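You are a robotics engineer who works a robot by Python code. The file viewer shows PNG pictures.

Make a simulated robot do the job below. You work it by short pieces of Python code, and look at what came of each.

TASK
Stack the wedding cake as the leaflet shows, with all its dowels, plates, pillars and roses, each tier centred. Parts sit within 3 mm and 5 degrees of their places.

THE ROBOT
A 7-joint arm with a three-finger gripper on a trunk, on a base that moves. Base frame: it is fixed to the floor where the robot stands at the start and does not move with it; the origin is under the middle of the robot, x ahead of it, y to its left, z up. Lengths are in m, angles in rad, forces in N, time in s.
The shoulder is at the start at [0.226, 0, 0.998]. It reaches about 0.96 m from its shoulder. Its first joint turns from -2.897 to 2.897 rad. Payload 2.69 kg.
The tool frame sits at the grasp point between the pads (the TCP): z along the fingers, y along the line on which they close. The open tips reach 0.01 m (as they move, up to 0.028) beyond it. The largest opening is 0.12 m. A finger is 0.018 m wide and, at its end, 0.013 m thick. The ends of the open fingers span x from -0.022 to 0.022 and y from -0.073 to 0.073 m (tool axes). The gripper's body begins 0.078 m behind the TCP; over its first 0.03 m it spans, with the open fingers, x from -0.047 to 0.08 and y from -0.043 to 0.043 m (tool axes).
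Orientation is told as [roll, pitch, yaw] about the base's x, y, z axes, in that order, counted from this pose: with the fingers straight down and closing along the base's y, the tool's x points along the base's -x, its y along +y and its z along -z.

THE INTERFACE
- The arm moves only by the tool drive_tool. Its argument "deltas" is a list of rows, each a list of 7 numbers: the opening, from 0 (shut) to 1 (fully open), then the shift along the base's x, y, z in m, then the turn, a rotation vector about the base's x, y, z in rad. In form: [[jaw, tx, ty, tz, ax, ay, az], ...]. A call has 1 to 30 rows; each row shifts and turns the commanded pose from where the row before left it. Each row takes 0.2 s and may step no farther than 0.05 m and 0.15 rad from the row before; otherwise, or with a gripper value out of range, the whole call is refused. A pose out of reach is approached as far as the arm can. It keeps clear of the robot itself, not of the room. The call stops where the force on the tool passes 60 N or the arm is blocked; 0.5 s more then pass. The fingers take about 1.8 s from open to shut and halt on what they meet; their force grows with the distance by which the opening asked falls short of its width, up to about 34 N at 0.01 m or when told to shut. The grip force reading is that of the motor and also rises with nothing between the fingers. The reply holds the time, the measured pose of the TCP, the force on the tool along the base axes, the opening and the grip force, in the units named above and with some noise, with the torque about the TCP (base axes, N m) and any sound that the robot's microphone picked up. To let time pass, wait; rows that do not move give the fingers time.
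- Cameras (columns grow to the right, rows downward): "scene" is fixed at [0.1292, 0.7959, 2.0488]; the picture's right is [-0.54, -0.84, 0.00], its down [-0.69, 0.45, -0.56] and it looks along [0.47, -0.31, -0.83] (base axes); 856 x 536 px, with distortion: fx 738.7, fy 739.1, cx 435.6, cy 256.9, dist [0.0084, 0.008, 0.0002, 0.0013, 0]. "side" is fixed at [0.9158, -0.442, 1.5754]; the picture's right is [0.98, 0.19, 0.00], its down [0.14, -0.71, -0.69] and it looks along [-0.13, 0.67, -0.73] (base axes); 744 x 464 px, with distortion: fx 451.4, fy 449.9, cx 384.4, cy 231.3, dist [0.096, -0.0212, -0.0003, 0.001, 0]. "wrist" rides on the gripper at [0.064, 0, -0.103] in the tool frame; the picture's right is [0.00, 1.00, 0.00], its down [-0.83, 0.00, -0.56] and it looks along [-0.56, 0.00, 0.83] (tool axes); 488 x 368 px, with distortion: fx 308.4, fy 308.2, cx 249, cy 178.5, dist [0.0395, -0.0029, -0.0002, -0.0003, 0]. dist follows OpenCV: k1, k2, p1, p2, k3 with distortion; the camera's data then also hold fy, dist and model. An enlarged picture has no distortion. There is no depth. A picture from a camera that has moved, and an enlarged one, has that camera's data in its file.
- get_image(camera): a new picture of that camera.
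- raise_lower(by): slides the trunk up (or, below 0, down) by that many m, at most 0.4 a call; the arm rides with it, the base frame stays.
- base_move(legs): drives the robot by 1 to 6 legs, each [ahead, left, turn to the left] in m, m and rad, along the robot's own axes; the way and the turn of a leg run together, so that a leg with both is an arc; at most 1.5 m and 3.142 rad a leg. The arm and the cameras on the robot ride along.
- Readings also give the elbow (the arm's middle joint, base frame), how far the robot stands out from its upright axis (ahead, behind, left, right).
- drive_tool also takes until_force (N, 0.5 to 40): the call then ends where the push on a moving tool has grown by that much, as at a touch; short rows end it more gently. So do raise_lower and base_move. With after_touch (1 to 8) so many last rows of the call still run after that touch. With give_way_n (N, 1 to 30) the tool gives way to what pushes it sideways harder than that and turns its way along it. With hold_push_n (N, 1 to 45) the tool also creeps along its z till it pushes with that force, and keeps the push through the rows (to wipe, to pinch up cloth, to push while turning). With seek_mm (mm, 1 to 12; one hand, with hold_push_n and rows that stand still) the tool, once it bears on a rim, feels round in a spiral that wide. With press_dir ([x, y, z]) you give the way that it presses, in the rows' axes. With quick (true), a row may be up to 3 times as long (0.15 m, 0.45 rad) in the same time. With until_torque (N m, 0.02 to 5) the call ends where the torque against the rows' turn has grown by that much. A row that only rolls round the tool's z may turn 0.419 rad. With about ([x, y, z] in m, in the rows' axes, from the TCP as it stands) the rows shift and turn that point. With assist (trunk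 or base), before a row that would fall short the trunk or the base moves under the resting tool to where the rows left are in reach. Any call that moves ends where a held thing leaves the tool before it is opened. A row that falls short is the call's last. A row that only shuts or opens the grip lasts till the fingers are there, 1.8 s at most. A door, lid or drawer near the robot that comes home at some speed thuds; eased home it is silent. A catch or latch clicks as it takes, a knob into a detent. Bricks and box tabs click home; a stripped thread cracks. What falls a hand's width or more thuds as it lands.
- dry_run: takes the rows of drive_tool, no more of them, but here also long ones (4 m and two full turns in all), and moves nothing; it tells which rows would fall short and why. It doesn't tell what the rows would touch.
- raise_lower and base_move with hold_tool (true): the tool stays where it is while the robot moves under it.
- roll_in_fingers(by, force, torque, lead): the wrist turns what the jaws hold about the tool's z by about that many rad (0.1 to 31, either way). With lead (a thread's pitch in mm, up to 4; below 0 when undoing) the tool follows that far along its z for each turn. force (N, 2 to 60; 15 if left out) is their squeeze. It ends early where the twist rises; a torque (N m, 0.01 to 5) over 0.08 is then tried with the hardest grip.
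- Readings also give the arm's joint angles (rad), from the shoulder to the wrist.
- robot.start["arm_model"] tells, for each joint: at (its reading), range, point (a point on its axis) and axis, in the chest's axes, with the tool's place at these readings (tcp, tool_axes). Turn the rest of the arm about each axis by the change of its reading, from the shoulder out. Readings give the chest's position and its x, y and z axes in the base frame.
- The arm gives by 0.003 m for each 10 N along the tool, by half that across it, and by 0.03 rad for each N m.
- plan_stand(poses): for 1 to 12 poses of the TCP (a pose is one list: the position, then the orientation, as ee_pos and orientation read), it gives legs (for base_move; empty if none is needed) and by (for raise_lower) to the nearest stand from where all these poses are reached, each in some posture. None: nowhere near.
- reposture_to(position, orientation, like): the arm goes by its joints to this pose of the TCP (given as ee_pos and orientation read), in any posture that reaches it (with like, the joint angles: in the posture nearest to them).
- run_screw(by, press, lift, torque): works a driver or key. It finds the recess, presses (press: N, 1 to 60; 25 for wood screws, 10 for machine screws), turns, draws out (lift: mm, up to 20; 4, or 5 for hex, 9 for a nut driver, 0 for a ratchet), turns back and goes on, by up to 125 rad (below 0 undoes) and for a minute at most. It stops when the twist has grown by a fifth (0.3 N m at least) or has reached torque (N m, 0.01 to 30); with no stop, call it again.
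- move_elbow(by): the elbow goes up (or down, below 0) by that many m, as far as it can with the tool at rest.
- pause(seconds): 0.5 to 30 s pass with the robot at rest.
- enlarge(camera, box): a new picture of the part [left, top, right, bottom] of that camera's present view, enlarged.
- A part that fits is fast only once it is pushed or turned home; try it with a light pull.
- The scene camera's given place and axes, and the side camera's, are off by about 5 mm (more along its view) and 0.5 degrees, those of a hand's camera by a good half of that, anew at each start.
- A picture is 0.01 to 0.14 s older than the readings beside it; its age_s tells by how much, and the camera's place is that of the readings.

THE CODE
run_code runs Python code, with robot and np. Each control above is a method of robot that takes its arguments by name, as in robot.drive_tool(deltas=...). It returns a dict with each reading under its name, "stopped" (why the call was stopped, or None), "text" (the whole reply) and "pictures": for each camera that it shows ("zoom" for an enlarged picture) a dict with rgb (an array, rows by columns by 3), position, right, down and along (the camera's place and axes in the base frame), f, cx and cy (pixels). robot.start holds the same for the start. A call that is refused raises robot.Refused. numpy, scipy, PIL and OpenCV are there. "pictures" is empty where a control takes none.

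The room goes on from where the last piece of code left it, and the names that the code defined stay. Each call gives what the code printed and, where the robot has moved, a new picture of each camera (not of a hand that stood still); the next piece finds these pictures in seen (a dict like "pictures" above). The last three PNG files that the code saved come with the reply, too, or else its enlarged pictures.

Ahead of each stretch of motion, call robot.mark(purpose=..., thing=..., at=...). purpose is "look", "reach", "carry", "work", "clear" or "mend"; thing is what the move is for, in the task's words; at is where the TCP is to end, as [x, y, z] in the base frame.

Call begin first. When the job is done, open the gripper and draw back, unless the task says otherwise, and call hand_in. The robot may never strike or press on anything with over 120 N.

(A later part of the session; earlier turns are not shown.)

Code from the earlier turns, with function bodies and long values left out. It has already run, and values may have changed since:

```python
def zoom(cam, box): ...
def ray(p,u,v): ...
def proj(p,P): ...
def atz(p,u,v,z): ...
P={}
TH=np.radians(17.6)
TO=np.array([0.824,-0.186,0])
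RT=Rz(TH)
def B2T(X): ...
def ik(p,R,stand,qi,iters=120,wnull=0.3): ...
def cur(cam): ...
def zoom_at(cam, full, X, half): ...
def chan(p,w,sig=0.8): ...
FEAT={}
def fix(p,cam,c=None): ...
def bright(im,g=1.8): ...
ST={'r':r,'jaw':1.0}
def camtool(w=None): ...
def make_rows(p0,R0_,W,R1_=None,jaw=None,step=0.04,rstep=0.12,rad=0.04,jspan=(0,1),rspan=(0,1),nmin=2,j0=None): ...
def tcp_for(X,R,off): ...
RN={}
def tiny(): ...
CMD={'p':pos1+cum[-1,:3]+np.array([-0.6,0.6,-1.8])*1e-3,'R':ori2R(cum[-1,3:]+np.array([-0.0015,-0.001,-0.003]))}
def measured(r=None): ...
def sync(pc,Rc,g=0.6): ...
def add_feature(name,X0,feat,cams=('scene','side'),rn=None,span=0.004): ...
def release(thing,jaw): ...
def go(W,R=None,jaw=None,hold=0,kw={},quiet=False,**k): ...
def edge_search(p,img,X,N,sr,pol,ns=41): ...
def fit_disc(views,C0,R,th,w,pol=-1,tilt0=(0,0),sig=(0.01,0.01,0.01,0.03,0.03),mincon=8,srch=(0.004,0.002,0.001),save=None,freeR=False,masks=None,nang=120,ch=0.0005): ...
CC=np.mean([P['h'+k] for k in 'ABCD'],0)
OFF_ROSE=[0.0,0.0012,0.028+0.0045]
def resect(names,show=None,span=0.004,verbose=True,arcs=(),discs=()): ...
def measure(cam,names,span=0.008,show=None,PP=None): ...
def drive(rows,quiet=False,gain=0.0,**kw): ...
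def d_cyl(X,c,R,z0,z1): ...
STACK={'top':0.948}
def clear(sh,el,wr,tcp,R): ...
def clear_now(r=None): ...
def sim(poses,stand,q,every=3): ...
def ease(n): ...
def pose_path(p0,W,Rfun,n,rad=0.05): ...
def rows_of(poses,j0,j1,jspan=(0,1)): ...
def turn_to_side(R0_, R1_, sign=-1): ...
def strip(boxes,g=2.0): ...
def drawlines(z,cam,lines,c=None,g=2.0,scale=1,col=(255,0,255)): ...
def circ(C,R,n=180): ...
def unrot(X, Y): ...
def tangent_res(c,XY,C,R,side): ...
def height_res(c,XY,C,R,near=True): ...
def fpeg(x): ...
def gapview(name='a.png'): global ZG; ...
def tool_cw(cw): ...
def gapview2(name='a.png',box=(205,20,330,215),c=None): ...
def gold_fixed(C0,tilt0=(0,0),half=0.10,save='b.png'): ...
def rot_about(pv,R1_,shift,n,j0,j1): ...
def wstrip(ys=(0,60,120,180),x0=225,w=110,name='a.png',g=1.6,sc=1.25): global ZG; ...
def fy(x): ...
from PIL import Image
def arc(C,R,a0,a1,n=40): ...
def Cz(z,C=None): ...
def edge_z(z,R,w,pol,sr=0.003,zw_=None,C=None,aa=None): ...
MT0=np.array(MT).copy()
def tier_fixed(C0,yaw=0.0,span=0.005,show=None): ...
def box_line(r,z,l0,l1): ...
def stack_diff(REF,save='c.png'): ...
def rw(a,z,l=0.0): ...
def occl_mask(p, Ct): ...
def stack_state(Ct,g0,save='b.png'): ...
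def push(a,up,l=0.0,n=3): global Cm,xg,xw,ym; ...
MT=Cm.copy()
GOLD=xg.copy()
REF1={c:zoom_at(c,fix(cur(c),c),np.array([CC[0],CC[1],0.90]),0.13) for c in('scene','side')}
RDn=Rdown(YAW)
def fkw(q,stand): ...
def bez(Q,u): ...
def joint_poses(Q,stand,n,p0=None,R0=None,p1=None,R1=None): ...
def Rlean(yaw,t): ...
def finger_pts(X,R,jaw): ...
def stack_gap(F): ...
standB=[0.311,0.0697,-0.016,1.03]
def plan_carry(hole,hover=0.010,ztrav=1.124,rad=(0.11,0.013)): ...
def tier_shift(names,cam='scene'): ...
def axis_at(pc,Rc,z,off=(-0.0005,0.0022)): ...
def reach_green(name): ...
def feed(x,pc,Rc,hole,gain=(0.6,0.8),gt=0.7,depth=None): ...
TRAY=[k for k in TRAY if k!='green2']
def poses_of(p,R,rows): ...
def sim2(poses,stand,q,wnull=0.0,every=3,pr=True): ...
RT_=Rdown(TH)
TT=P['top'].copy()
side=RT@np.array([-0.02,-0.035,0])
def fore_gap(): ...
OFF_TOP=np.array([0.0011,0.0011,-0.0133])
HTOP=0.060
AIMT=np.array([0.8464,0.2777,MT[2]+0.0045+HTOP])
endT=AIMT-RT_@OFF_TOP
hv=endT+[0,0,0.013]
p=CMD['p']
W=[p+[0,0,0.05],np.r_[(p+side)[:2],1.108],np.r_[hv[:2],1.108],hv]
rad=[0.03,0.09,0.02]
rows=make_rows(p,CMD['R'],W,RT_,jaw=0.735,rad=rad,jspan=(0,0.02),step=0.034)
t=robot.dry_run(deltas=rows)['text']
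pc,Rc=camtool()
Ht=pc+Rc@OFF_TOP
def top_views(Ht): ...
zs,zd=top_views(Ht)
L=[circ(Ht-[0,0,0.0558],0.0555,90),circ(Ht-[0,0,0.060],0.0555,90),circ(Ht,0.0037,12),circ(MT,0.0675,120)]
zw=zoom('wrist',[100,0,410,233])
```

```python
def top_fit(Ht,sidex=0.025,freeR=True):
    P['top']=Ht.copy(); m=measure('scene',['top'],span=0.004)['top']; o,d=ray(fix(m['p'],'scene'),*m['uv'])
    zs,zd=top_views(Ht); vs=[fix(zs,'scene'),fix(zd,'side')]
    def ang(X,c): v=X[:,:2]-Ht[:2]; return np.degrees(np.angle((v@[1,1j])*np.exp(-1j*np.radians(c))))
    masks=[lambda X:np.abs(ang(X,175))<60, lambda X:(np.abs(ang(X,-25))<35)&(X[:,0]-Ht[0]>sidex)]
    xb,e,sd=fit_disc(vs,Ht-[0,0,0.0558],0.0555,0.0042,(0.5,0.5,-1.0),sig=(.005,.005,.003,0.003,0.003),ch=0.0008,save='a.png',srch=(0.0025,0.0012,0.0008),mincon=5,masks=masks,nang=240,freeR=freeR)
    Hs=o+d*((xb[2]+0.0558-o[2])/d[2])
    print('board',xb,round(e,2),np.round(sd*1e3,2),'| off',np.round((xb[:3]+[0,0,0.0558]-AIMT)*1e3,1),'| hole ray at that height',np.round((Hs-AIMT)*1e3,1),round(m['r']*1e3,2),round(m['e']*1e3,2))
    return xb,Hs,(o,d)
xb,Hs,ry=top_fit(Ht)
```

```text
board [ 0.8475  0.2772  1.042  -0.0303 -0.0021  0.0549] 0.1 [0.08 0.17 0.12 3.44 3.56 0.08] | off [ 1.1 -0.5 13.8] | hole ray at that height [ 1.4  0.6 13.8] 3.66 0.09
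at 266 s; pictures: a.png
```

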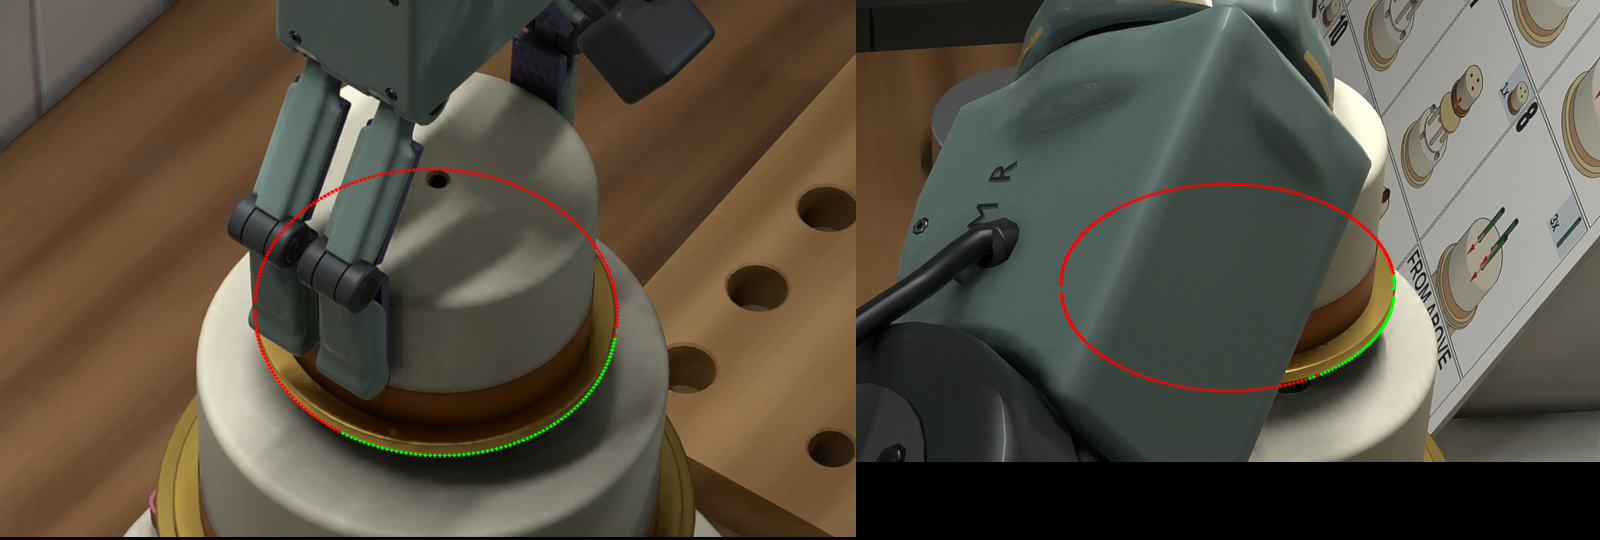

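```python
j=ST['jaw']; c=np.array([-0.0010,-0.0004])
rows=[[j,c[0]*0.6,c[1]*0.6,-0.003,0.003,0,0],[j,c[0]*0.4,c[1]*0.4,-0.004,0.002,0,0],[j,0,0,-0.003,0,0,0],[j,0,0,-0.002,0,0,0],[j,0,0,-0.0013,0,0,0],[j,0,0,-0.001,0,0,0],[j,0,0,-0.0009,0,0,0]]
r=drive([[float(v) for v in w] for w in rows],until_force=3)
pc,Rc=camtool(); Ht=pc+Rc@OFF_TOP; print('by arm',np.round((Ht-AIMT)*1e3,1))
xb,Hs,ry=top_fit(Ht-[0,0,0.001]); o,d=ry; print('hole at rest height',np.round((o+d*((AIMT[2]-o[2])/d[2])-AIMT)*1e3,1))
```

```text
stopped: stopped in row 6: the force on the tool changed by as much as was asked; the commanded pose now lies on the row's line, as far along as the tool got | time=268.2 ee_pos=[0.8491, 0.2764, 1.0727] force=[0.7, 0.2, -2.7] torque=[-0.03, -0.01, -0.01] finger_gap=0.0928 finger_force=15.7 joint angles=[0.503, 1.993, -1.072, 1.923, 2.157, -1.84, 1.295]
   err [1.9 0.6 5. ] [-1.4 -1.8  0.2]
by arm [0.5 0.9 3.7]
board [ 0.8475  0.2765  1.0287 -0.0388 -0.0035  0.0548] 0.11 [0.11 0.22 0.14 4.23 5.1  0.09] | off [ 1.1 -1.2  0.5] | hole ray at that height [ 1.4 -0.4  0.5] 3.64 0.09
hole at rest height [ 1.7 -0.6  0. ]
at 268 s; pictures: scene, wrist, side, a.png
```

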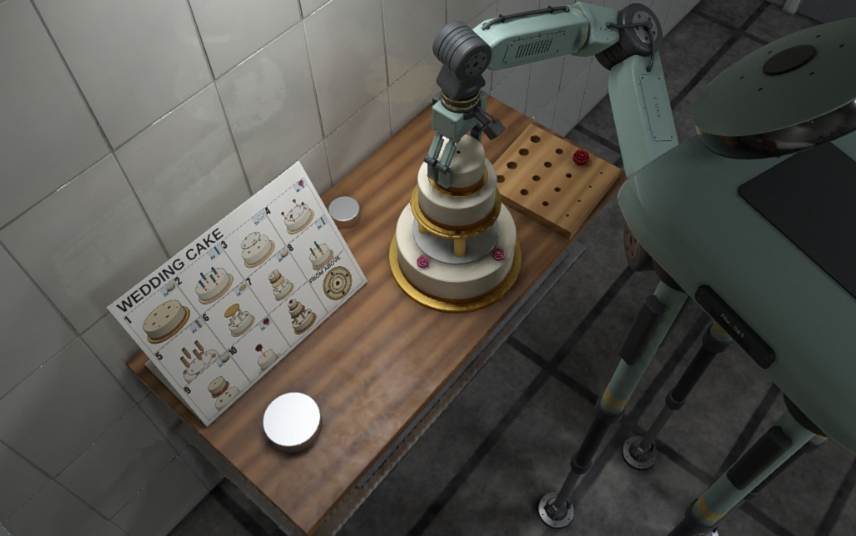

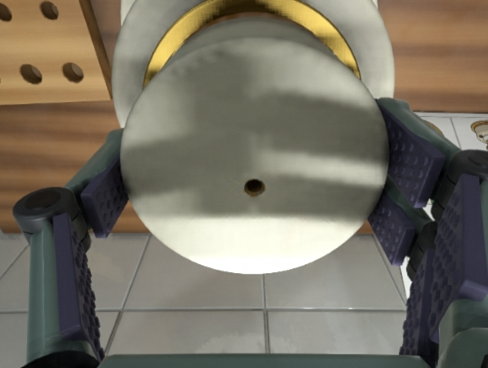

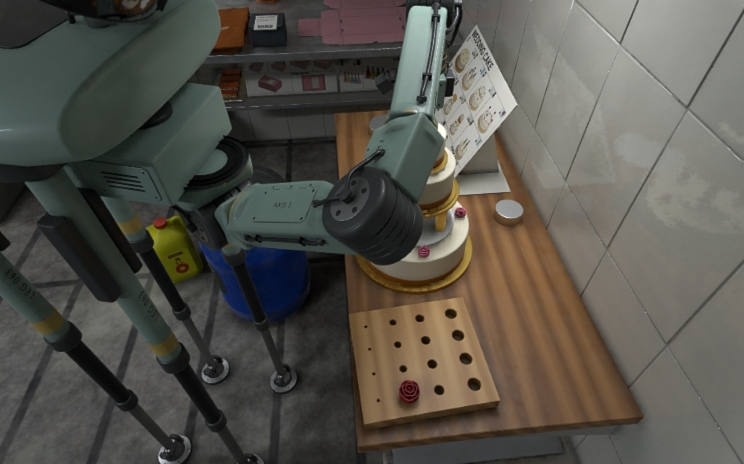

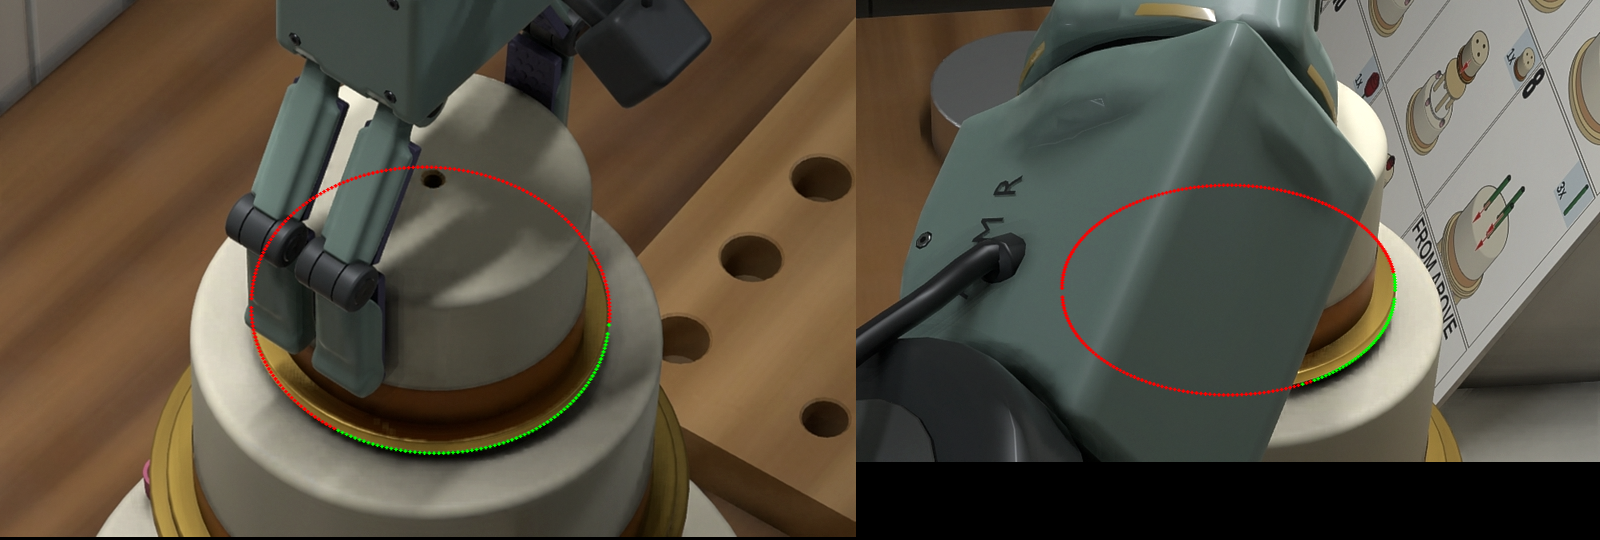

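```python
C0=np.r_[TT[:2],0.790]
vs=[fix(zoom_at(c,fix(cur(c),c),C0,0.045),c) for c in('scene','side')]
xr,e,sd=fit_disc(vs,C0,0.033,0.0005,(0.33,0.33,0.33),sig=(.004,.004,.005,0.002,0.002),ch=0.0002,save='a.png',srch=(0.004,0.002,0.001),mincon=8,freeR=True)
print(xr,e,'tier height',TT[2]-xr[2])
C1=np.r_[MT0[:2],0.7915]
vs=[fix(zoom_at(c,fix(cur(c),c),C1,0.06),c) for c in('scene','side')]
xr1,e,sd=fit_disc(vs[:1],C1,0.049,0.0005,(0.33,0.33,0.33),sig=(.0003,.0003,.005,0.002,0.002),ch=0.0002,save='b.png',srch=(0.004,0.002,0.001),mincon=8,freeR=True)
print(xr1,e,'mid tier height',MT0[2]-xr1[2])
```

```text
[ 1.0661  0.4197  0.7904 -0.0013 -0.0035  0.0329] 0.12078904869561695 tier height 0.059835593047131375
[ 0.6985  0.7335  0.791   0.0002 -0.0005  0.0502] 0.045797772248382974 mid tier height 0.07241325369995111
at 268 s; pictures: a.png, b.png
```

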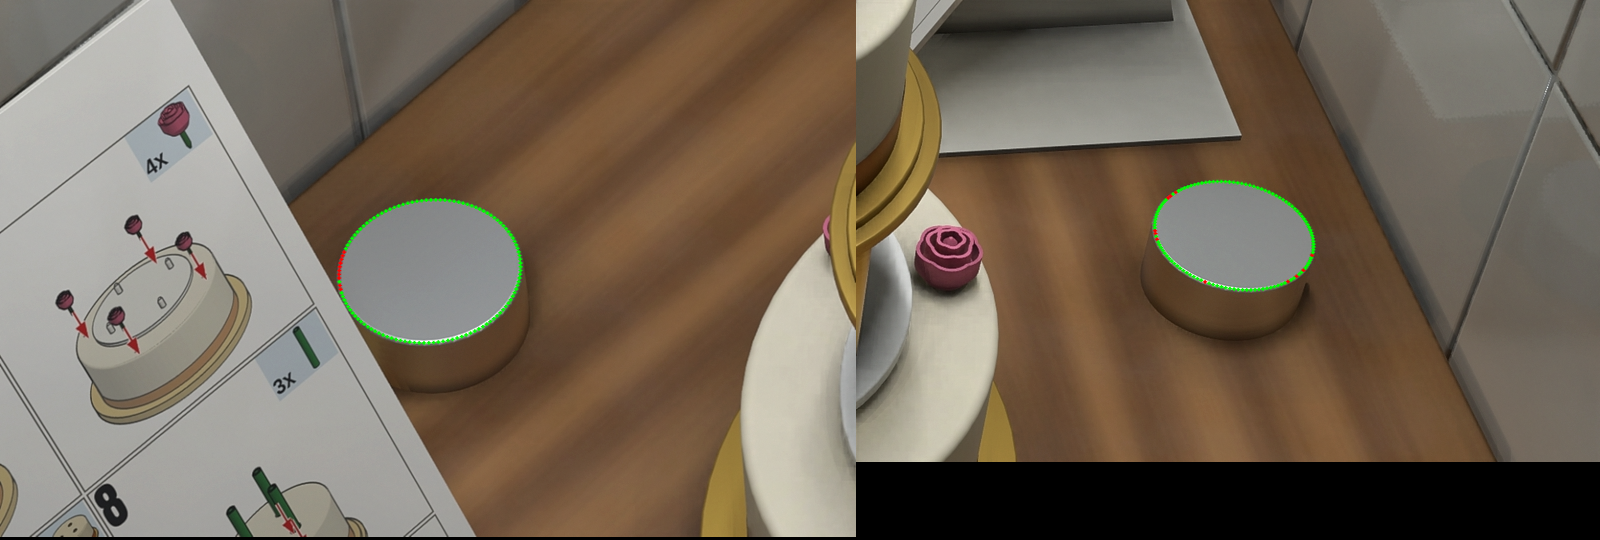

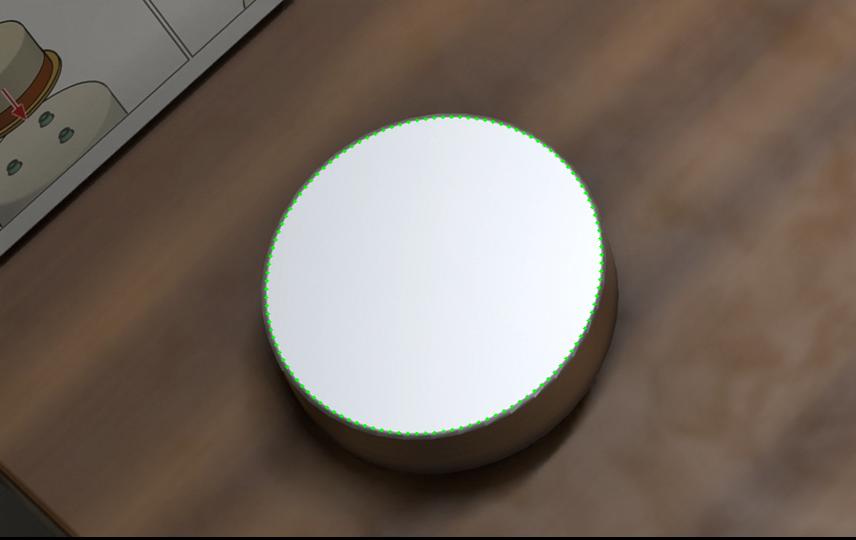

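```python
def cyl_side(p,C,R,zs_,sgn,w,pol,sr=0.003):
    # signed distance (mm) of the found outline from the model's, at heights zs_
    v=np.r_[(C-p['position'])[:2],0]; D=np.linalg.norm(v); v/=D; n=np.array([v[1],-v[0],0])*sgn
    a=np.arcsin(R/D); N=n*np.cos(a)-v*np.sin(a)
    X=np.array([np.r_[C[:2],z]+N*R for z in zs_]); NN=np.tile(N,(len(X),1))
    e,nn,ok,con=edge_search(p,chan(p,w,0.7),X,NN,sr,pol); d=-((proj(p,X)-e)*nn).sum(1)
    return d,con,N
def top_pose(Hg,Rg=0.0476,left=False):
    P['top']=Hg.copy(); m=measure('scene',['top'],span=0.004)['top']; o,d=ray(fix(m['p'],'scene'),*m['uv'])
    zs,zd=top_views(Hg); ps,pd=fix(zs,'scene'),fix(zd,'side'); hs=Hg[2]-np.linspace(0.008,0.030,8)
    ds,cs,Ns=cyl_side(ps,Hg,Rg,hs,1,(0,0,1),-1); dd,cd,Nd=cyl_side(pd,Hg,Rg,hs,1,(0.33,0.33,0.33),0)
    print(np.round(ds,2),np.round(cs)); print(np.round(dd,2),np.round(cd))
    # unknown: dx,dy,dz,dR
    A=[np.r_[Ns[:2],0,1],np.r_[Nd[:2],0,1],[1,0,-d[0]/d[2],0],[0,1,-d[1]/d[2],0]]
    h=o+d*((Hg[2]-o[2])/d[2])-Hg; b=[np.median(ds)*1e-3,np.median(dd)*1e-3,h[0],h[1]]
    s=np.linalg.solve(np.array(A,float),b); H=Hg+s[:3]; print('top hole',H,'R',Rg+s[3],'off',np.round((H-AIMT)*1e3,2))
    Image.fromarray(np.hstack([bright(zs['rgb'],1.2)[:460],bright(zd['rgb'],1.2)[:460]])).save('a.png')
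    return H,Rg+s[3]
H,Rtop=top_pose(AIMT+[0.0013,-0.0003,0.0005])
```

```text
[ 0.43  3.   -1.48 -2.37 -3.    0.81 -0.37 -0.14] [16. 23.  2.  2.  2.  2.  2. 33.]
[ 2.18  1.52 -0.06 -0.58 -0.58 -0.62 -0.63 -0.6 ] [ 20.  24.  30.  33.  37.  36.  37. 100.]
top hole [0.8474 0.2776 1.085 ] R 0.047294064430995666 off [ 1.02 -0.14  0.98]
at 268 s; pictures: a.png
```

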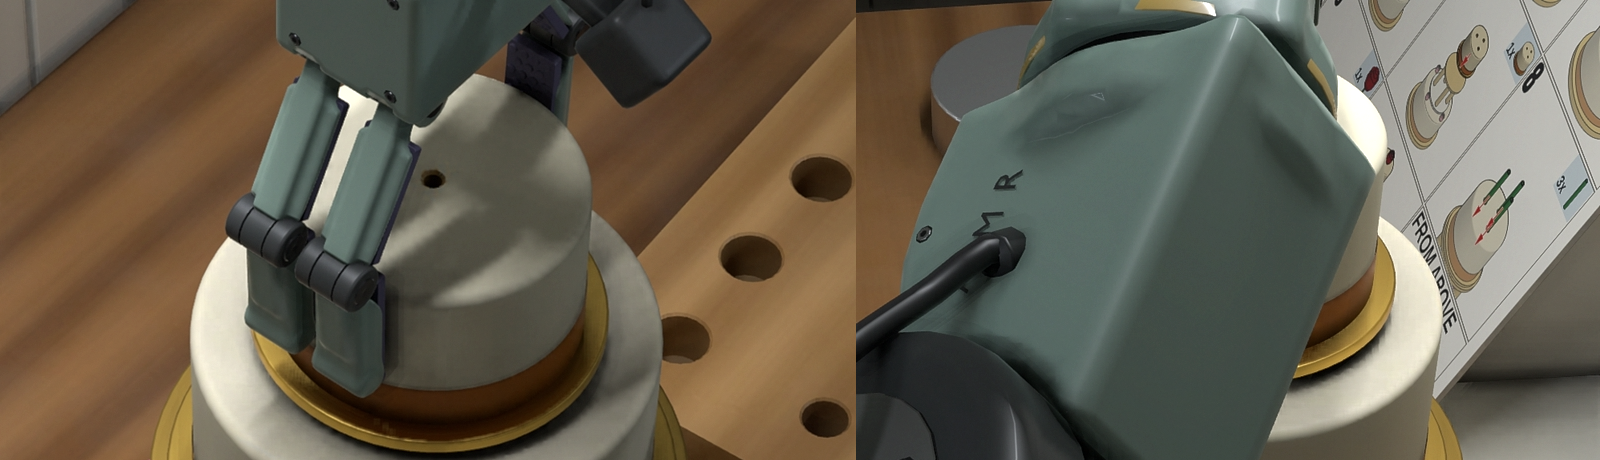

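```python
j=ST['jaw']
r=drive([[j,-0.0007,0.0002,-0.0008,0,0,0],[j,0,0,-0.001,0,0,0]])
pc,Rc=camtool(); print('by arm',np.round((pc+Rc@OFF_TOP-AIMT)*1e3,1))
H,Rtop=top_pose(AIMT+[0.0005,0,0.0],Rg=0.0474)
m=measure('scene',['top'],span=0.004)['top']; o,d=ray(fix(m['p'],'scene'),*m['uv']); print('hole at rest height',np.round((o+d*((1.0837-o[2])/d[2])-AIMT)*1e3,1))
```

```text
stopped: None | time=268.8 ee_pos=[0.8472, 0.2771, 1.0727] force=[1.4, 0.0, 2.7] torque=[0.0, 0.03, 0.01] finger_gap=0.0928 finger_force=15.2 joint angles=[0.504, 1.991, -1.07, 1.927, 2.159, -1.838, 1.299]
   err [-1.1  0.2  0.6] [ 2.5 -0.3  0.2]
by arm [-1.1  0.9  1.3]
[ 1.39 -0.09 -0.7  -1.27 -2.26 -3.    0.61  0.77] [15.  9.  2.  1.  3.  1.  7. 33.]
[ 2.57  2.37  0.71  0.29 -0.45 -0.91 -0.97 -0.94] [14. 26. 46. 53. 31. 36. 49. 94.]
top hole [0.8479 0.2761 1.0825] R 0.04637766155547569 off [ 1.48 -1.6  -1.56]
hole at rest height [ 0.6 -1.  -0.3]
at 269 s; pictures: scene, wrist, side, a.png
```

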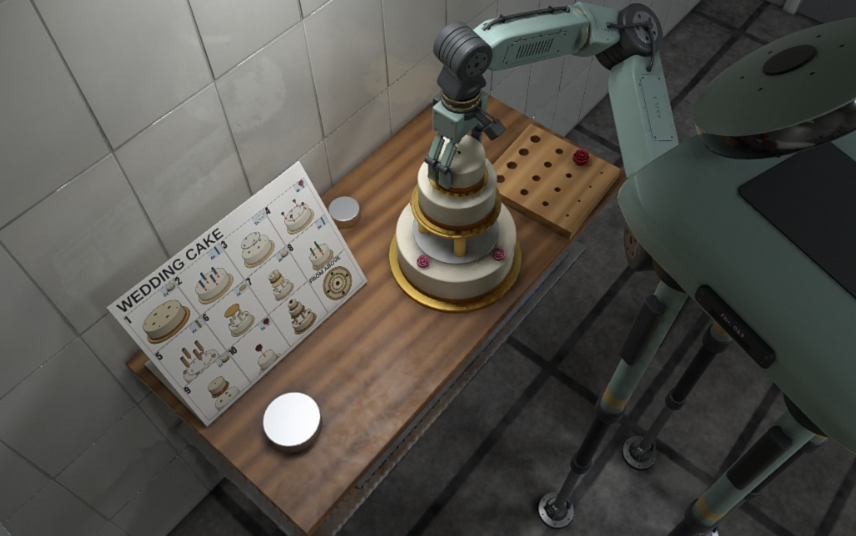

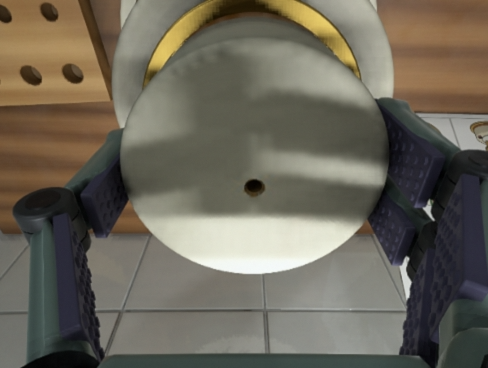

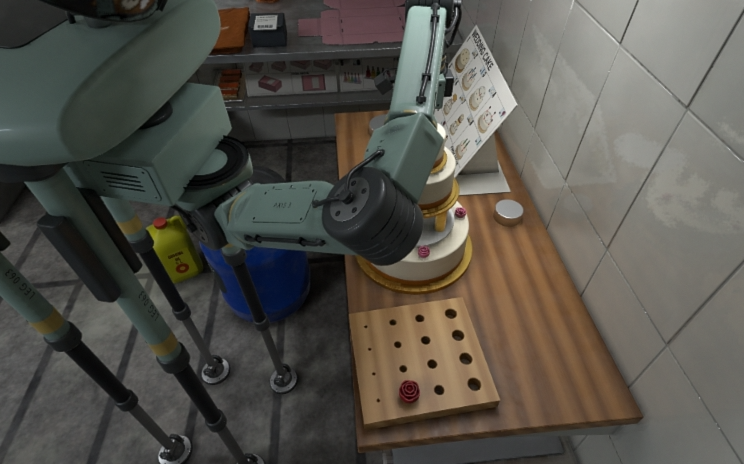

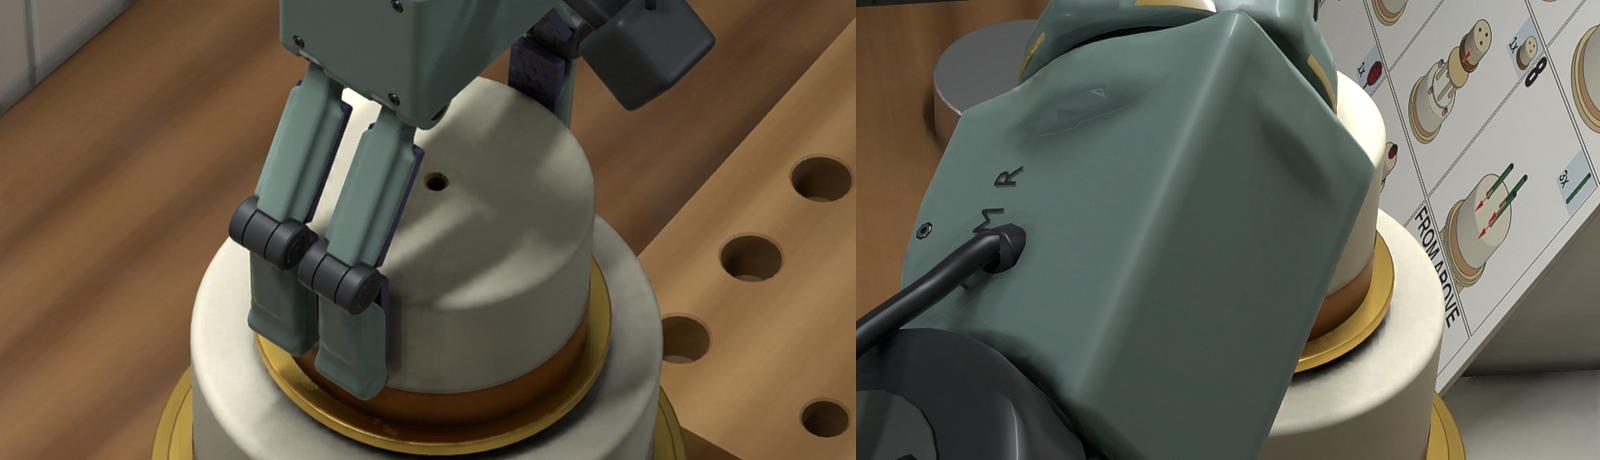

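```python
r=release('top tier',0.92)
m=measure('scene',['top'],span=0.004)['top']; o,d=ray(fix(m['p'],'scene'),*m['uv']); P['top']=o+d*((1.0837-o[2])/d[2]); print('hole',P['top'],np.round((P['top']-CC)[:2]*1e3,1))
for dz in(0.07,0.08,0.09):
    print(dz,round(CMD['p'][2]+dz,3),robot.dry_run(deltas=[[0.92,0,0,dz,0,0,0]])['text'])
q=np.array(ST['r']['joint angles'])
for yw,t in((TH,0),(TH+0.5,-0.2),(TH+0.8,-0.2),(TH+0.8,-0.15)):
    R=Rlean(yw,t)
    for nm,X in(('hover',np.r_[CC[:2],1.158]),('pick',P['red']+[0,0,0.035]),('mid',np.r_[(CC[:2]+P['red'][:2])/2,1.158])):
        qq,e,el,wr=ik(X,R,standB,q,iters=80,wnull=0.1); print(round(yw,2),t,nm,round(e,4),np.round(qq,2),np.round(B2T(el),2))
tiny()
```

```text
stopped: None | time=270.0 ee_pos=[0.8473, 0.2771, 1.0728] force=[-0.3, 0.3, -0.7] mean force=[-0.18, 0.02, -0.75] torque=[-0.01, -0.04, 0.0] finger_gap=0.1101 finger_force=0.1 joint angles=[0.504, 1.991, -1.07, 1.925, 2.159, -1.84, 1.299]
   err [-1.   0.2  0.7] [ 1.3 -0.4  0.2]
hole [0.847  0.2767 1.0837] [ 1.  -0.3]
0.07 1.142 every row is in reach
0.08 1.152 every row is in reach
0.09 1.162 every row is in reach
0.31 0 hover 0.0 [ 0.45  2.1  -0.97  1.73  2.26 -1.98  1.27] [0.04 0.13 1.23]
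0.31 0 pick 0.0 [ 1.53  1.67 -1.54  2.22  1.67 -1.54  0.37] [-0.26 -0.03  1.07]
0.31 0 mid 0.0 [ 1.05  2.08 -0.87  1.85  2.32 -1.99  0.83] [-0.11  0.03  1.22]
0.81 -0.2 hover 0.0 [ 0.52  2.03 -0.85  1.87  2.14 -1.89  0.82] [0.03 0.11 1.21]
0.81 -0.2 pick 0.0 [ 1.66  1.54 -1.49  2.26  1.65 -1.46 -0.22] [-0.31 -0.02  1.02]
0.81 -0.2 mid 0.0 [ 1.13  1.99 -0.76  1.95  2.27 -1.87  0.34] [-0.13  0.01  1.2 ]
1.11 -0.2 hover 0.0 [ 0.53  2.01 -0.85  1.86  2.17 -1.87  0.51] [0.04 0.1  1.2 ]
1.11 -0.2 pick 0.0 [ 1.64  1.55 -1.49  2.22  1.71 -1.47 -0.55] [-0.3  -0.02  1.03]
1.11 -0.2 mid 0.0 [ 1.12  1.97 -0.78  1.92  2.3  -1.87  0.04] [-0.13  0.01  1.19]
1.11 -0.15 hover 0.0 [ 0.5   2.03 -0.87  1.83  2.19 -1.9   0.51] [0.04 0.11 1.21]
1.11 -0.15 pick 0.0 [ 1.61  1.58 -1.5   2.22  1.7  -1.49 -0.52] [-0.29 -0.02  1.04]
1.11 -0.15 mid 0.0 [ 1.11  2.   -0.8   1.9   2.31 -1.9   0.04] [-0.12  0.01  1.2 ]
at 270 s; pictures: scene, wrist, side, t.png
```

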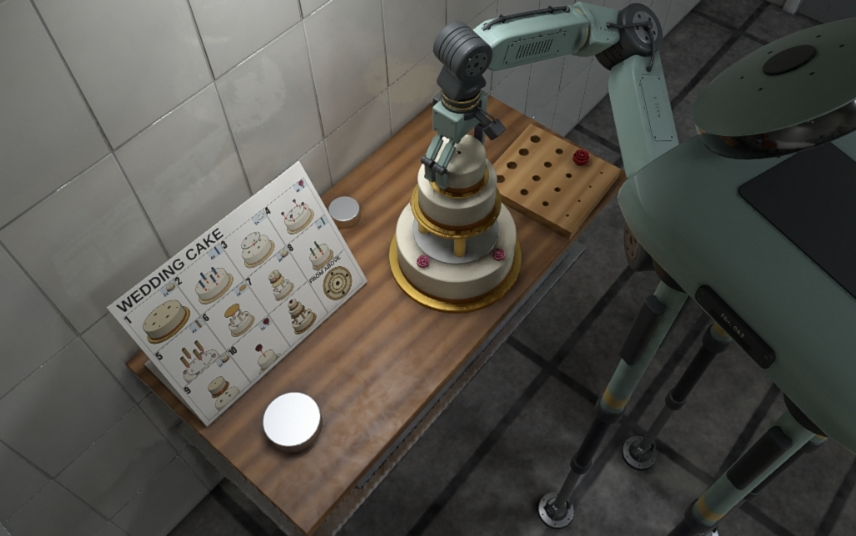

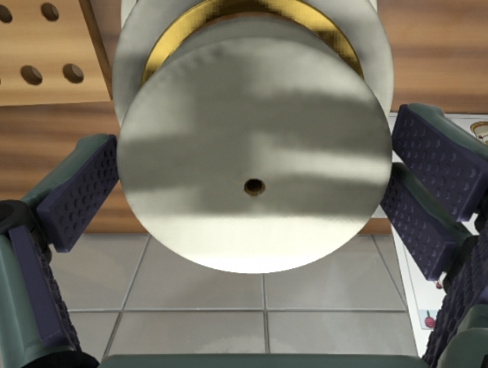

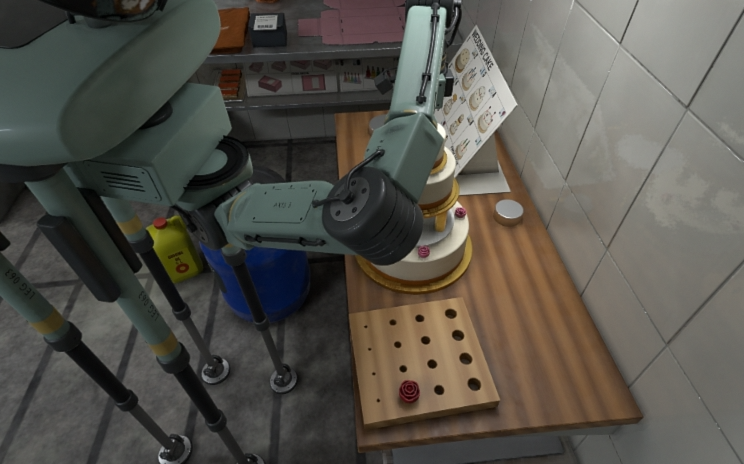

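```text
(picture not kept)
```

```python
STACK['top']=1.085
sync(*measured(),0.5); p=CMD['p']
gR=tcp_for(P['red'],RDn,OFF_ROSE); hvR=gR+[0,0,0.035]
W=[[p[0],p[1],1.13],[gR[0],gR[1],1.12],hvR]; rad=[0.018,0.15]
kw=dict(jaw=0.44,rad=rad,jspan=(0.35,0.85),rspan=(0.3,0.9))
rows=make_rows(p,CMD['R'],W,RDn,**kw)
def top_gap(F):
    T=(F-TO)@RT; return min(d_cyl(T,(0.161,0.435),0.0485,0.76,1.084).min(),d_cyl(T,(0.161,0.435),0.075,0.76,1.03).min())
print([(round(X[2],3),round(np.linalg.norm((X-CC)[:2]),3),round(top_gap(finger_pts(X,R,w[0])+[0,0,0.012*(w[0]>0.85)]),3)) for (X,R),w in zip(poses_of(p,CMD['R'],rows)[1:],rows)])
t=robot.dry_run(deltas=rows)['text']; print(t)
```

```text
[(np.float64(1.086), np.float64(0.002), np.float64(0.006)), (np.float64(1.119), np.float64(0.002), np.float64(0.02)), (np.float64(1.129), np.float64(0.034), np.float64(0.029)), (np.float64(1.128), np.float64(0.073), np.float64(0.028)), (np.float64(1.127), np.float64(0.112), np.float64(0.027)), (np.float64(1.126), np.float64(0.151), np.float64(0.041)), (np.float64(1.125), np.float64(0.189), np.float64(0.076)), (np.float64(1.124), np.float64(0.228), np.float64(0.11)), (np.float64(1.119), np.float64(0.267), np.float64(0.143)), (np.float64(1.107), np.float64(0.303), np.float64(0.177)), (np.float64(1.086), np.float64(0.335), np.float64(0.207)), (np.float64(1.055), np.float64(0.358), np.float64(0.228)), (np.float64(1.018), np.float64(0.371), np.float64(0.239)), (np.float64(0.98), np.float64(0.375), np.float64(0.246)), (np.float64(0.941), np.float64(0.375), np.float64(0.249)), (np.float64(0.902), np.float64(0.375), np.float64(0.249)), (np.float64(0.869), np.float64(0.375), np.float64(0.249)), (np.float64(0.856), np.float64(0.375), np.float64(0.249))]
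every row is in reach
at 270 s; pictures: scene, wrist, side
```

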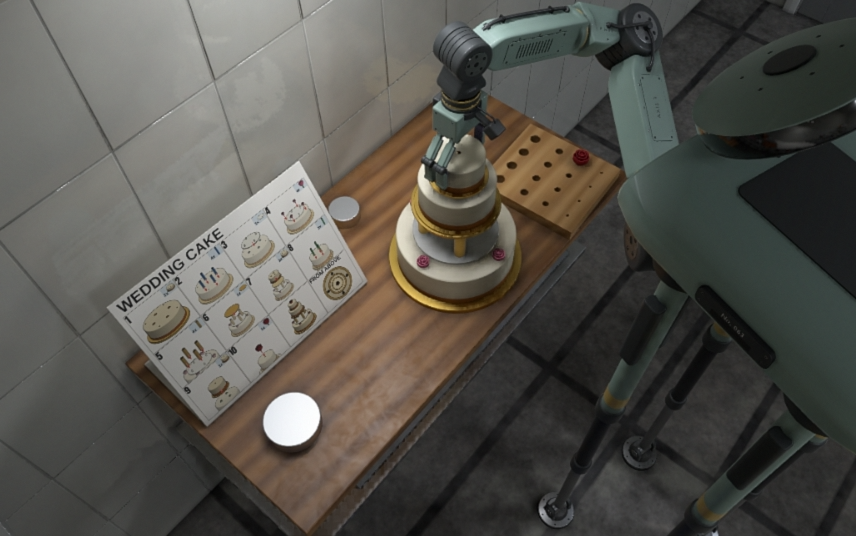

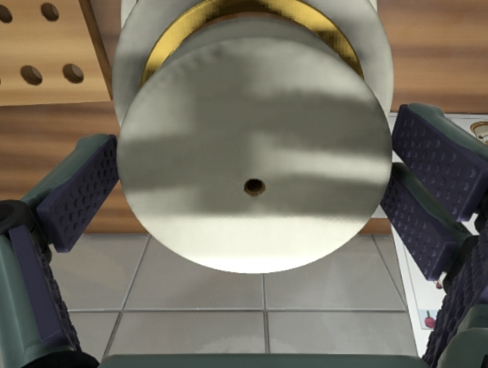

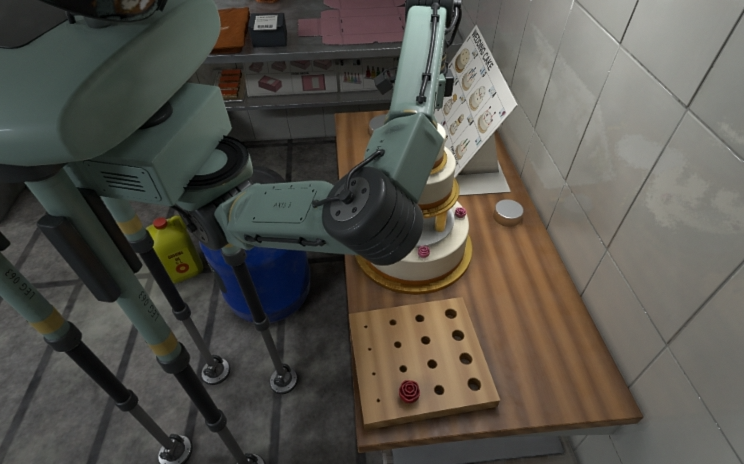

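```python
robot.mark(purpose='reach',thing='red rose',at=list(map(float,gR)))
up=[[0.92,0,0,0.010,0,0,0],[0.92,0,0,0.022,0,0,0],[0.92,0,0,0.022,0,0,0]]
p1=p+[0,0,0.054]
rows=up+make_rows(p1,CMD['R'],[[gR[0],gR[1],1.135],hvR],RDn,jaw=0.44,rad=[0.15],jspan=(0.25,0.85),rspan=(0.2,0.9))
rows[3][3]+=0.006; rows[8][3]-=0.006
r=drive(rows); clear_now()
TRAY=[k for k in TRAY if k!='green3']
cw,pc,Rc=resect(TRAY,show='a.png'); print(np.round((gR-pc)*1e3,1))
zw=zoom('wrist',[190,60,320,160]); Image.fromarray(bright(zw['rgb'],1.5)).save('b.png')
```

```text
stopped: None | time=274.6 ee_pos=[0.8892, -0.0935, 0.854] force=[0.0, 0.4, 0.8] torque=[-0.01, -0.03, 0.03] finger_gap=0.053 finger_force=0.0 joint angles=[1.51, 1.674, -1.459, 2.185, 1.721, -1.604, 0.337]
   err [-0.6  2.7 -0.7] [-0.7  3.3 -0.7]
   elbow [-0.258 -0.026  1.074] wrist [0.091 0.069 1.091] clear (('wrist', 'greens'), 0.08)
resect ['tb4'] edges 0 [ 0.7 -1.4  0.   1.   0.5 -0. ] res 0.01 tool [ 0.8867 -0.0927  0.8548] [0.0014 0.0044 0.3414]
[  2.5  -3.2 -34.3]
at 275 s; pictures: scene, wrist, side, a.png, b.png
```

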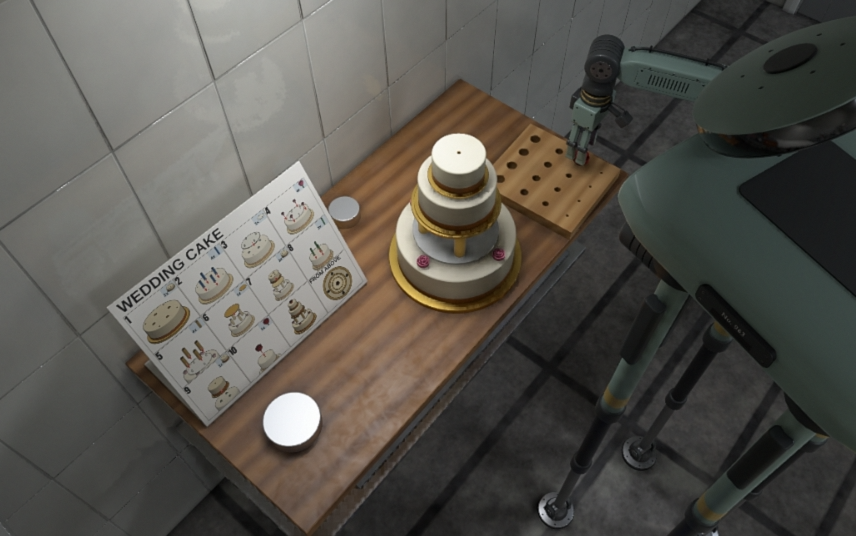

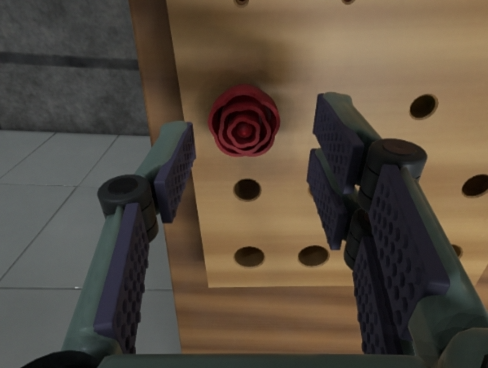

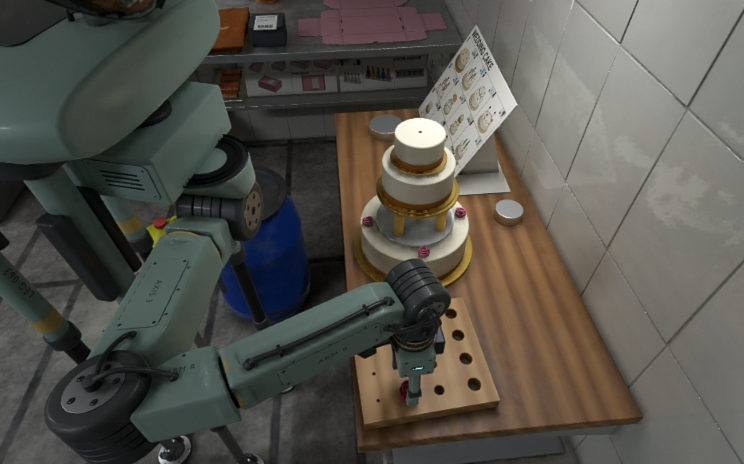

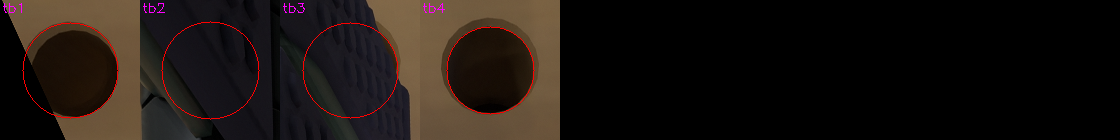

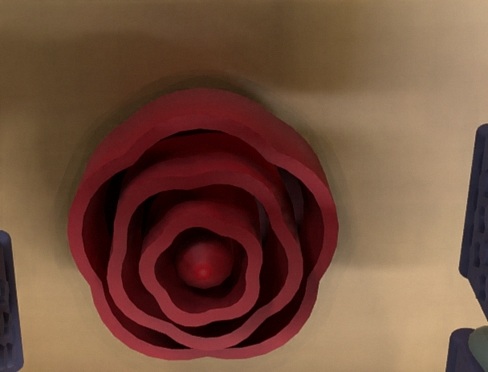

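```python
add_feature('top',P['top'],FEAT['top'])
print('top - CC',np.round((P['top']-CC)[:2]*1e3,2))
xg,xw=stack_state(MT,GOLD); print('gold-CC',np.round((xg-CC)[:2]*1e3,2),'white-CC',np.round((xw-CC)[:2]*1e3,2))
for k,src,rr in(('tg2','green2',0.0069),('tgo4','gold4',0.012),('tgo3','gold3',0.012)):
    P[k]=np.r_[P[src][:2],0.788]; FEAT[k]=(rr,)+tuple(FEAT['tb4'][1:])
m=measure('wrist',['tg2','tgo4','tgo3','tb4'],span=0.005,show='c.png')
for k,o in m.items(): print(k,np.round((o['C']-P[k])*1e3,1),round(o['r']*1e3,2),round(o['e']*1e3,2))
stack_diff(REF1,'b.png')
```

```text
top scene 3.68 0.1
   top side 3.67 0.09
top [0.8459 0.2775 1.0851] [0.0001 0.0001]
top - CC [-0.05  0.51]
gold shift [ 1.32  0.41 -0.06] 0.08 white shift [ 0.35  0.39 -0.06] 0.11 tier-gold [-0.66  0.65 71.95]
gold-CC [1.61 1.3 ] white-CC [0.7  0.39]
tg2 [1.1 0.2 0. ] 6.74 0.02
tgo4 [ 2.  -0.2  0. ] 11.67 0.04
tgo3 [ 1.9 -0.1  0. ] 11.67 0.05
tb4 [ 2.1 -0.1  0. ] 8.72 0.03
at 275 s; pictures: a.png, c.png, b.png
```

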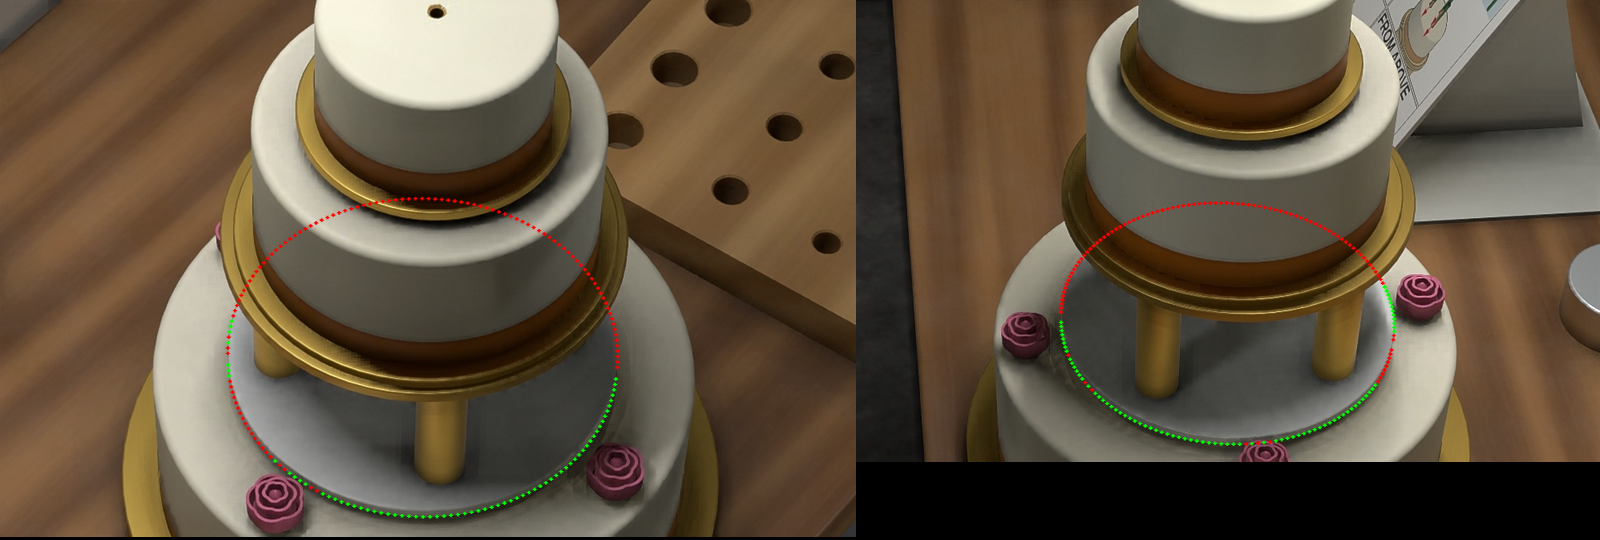

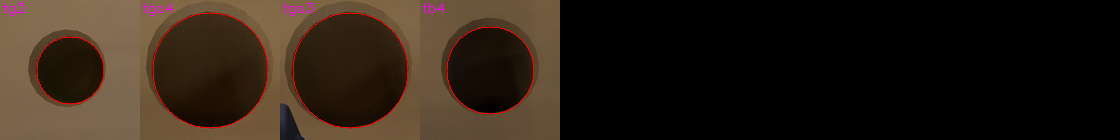

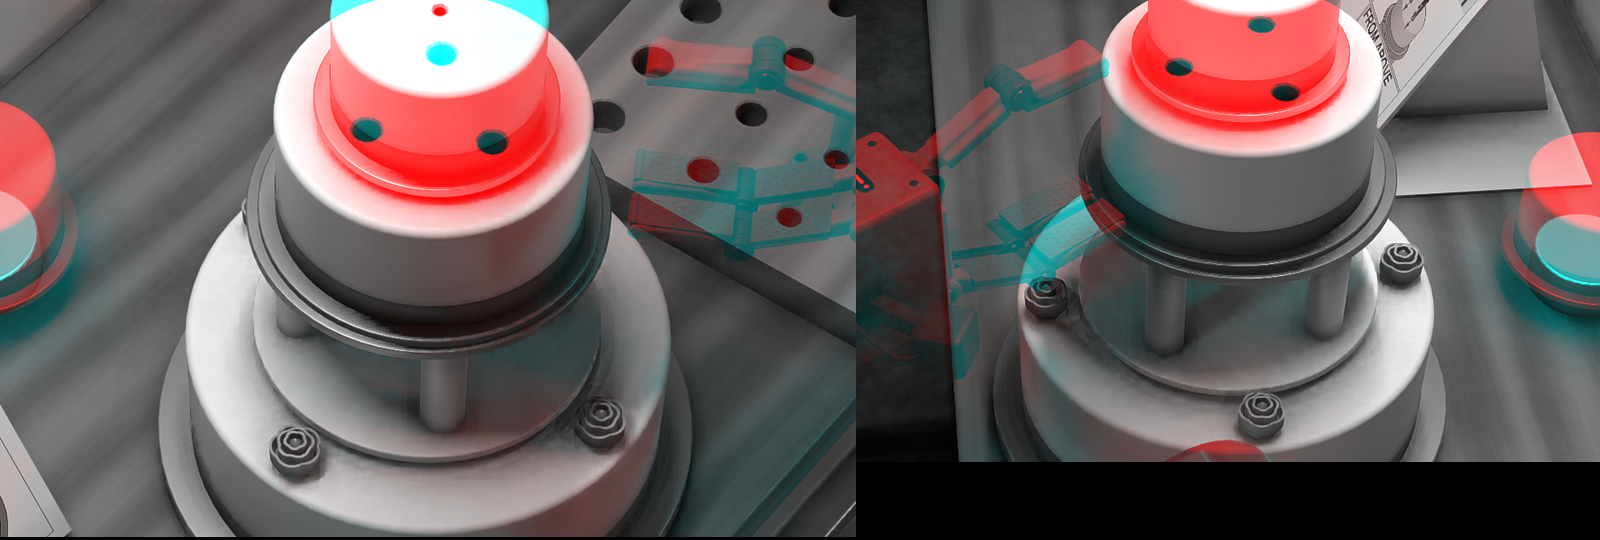

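```python
RN.update(tg2=0.00675,tgo4=0.0117,tgo3=0.0117)
TR2=['tg2','tgo4','tgo3','tb4']
cw,pc,Rc=resect(TR2)
zw=zoom('wrist',[190,60,320,160]); pw=fix(zw,'wrist',cw)
# the bud's middle, on the stem's axis
for zb in(0.812,0.815,0.818):
    print(zb,np.round((atz(pw,205,266,zb)-P['red'])*1e3,1))
gR=tcp_for(P['red'],RDn,OFF_ROSE)+[0,0,0.001]; print(np.round((gR-pc)*1e3,1))
sync(pc,Rc,0.7); d=gR-pc; j=ST['jaw']
r=drive([[j,float(d[0]*0.45),float(d[1]*0.45),float(d[2]*0.2),0,0,0],[j,float(d[0]*0.3),float(d[1]*0.3),float(d[2]*0.35),0,0,0],[j,0,0,float(d[2]*0.3),0,0,0],[j,0,0,float(d[2]*0.15),0,0,0]])
cw,pc,Rc=resect(TR2); print(np.round((gR-pc)*1e3,1)); tiny()
```

```text
resect ['tg2', 'tgo4', 'tgo3', 'tb4'] edges 0 [ 0.5 -1.5  0.6 -1.1  1.6  0.6] res 0.34 tool [ 0.8872 -0.0926  0.8545] [0.0026 0.0023 0.3415]
0.812 [ 2.3  0.7 24. ]
0.815 [ 1.   0.3 27. ]
0.818 [-0.3 -0.2 30. ]
[  2.1  -3.4 -33. ]
stopped: None | time=275.7 ee_pos=[0.8917, -0.0973, 0.8208] force=[0.3, 0.0, -0.4] torque=[0.0, -0.02, -0.04] finger_gap=0.053 finger_force=0.1 joint angles=[1.511, 1.627, -1.531, 2.185, 1.641, -1.573, 0.326]
   err [ 2.3 -0.8 -1. ] [-3.2  1.2 -2.2]
resect ['tg2', 'tgo4', 'tgo3', 'tb4'] edges 0 [ 0.2 -2.3 -1.7 -1.6  2.1  1. ] res 0.3 tool [ 0.8891 -0.0971  0.821 ] [0.0015 0.0025 0.3407]
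[0.2 1.2 0.5]
at 276 s; pictures: scene, wrist, side, t.png
```

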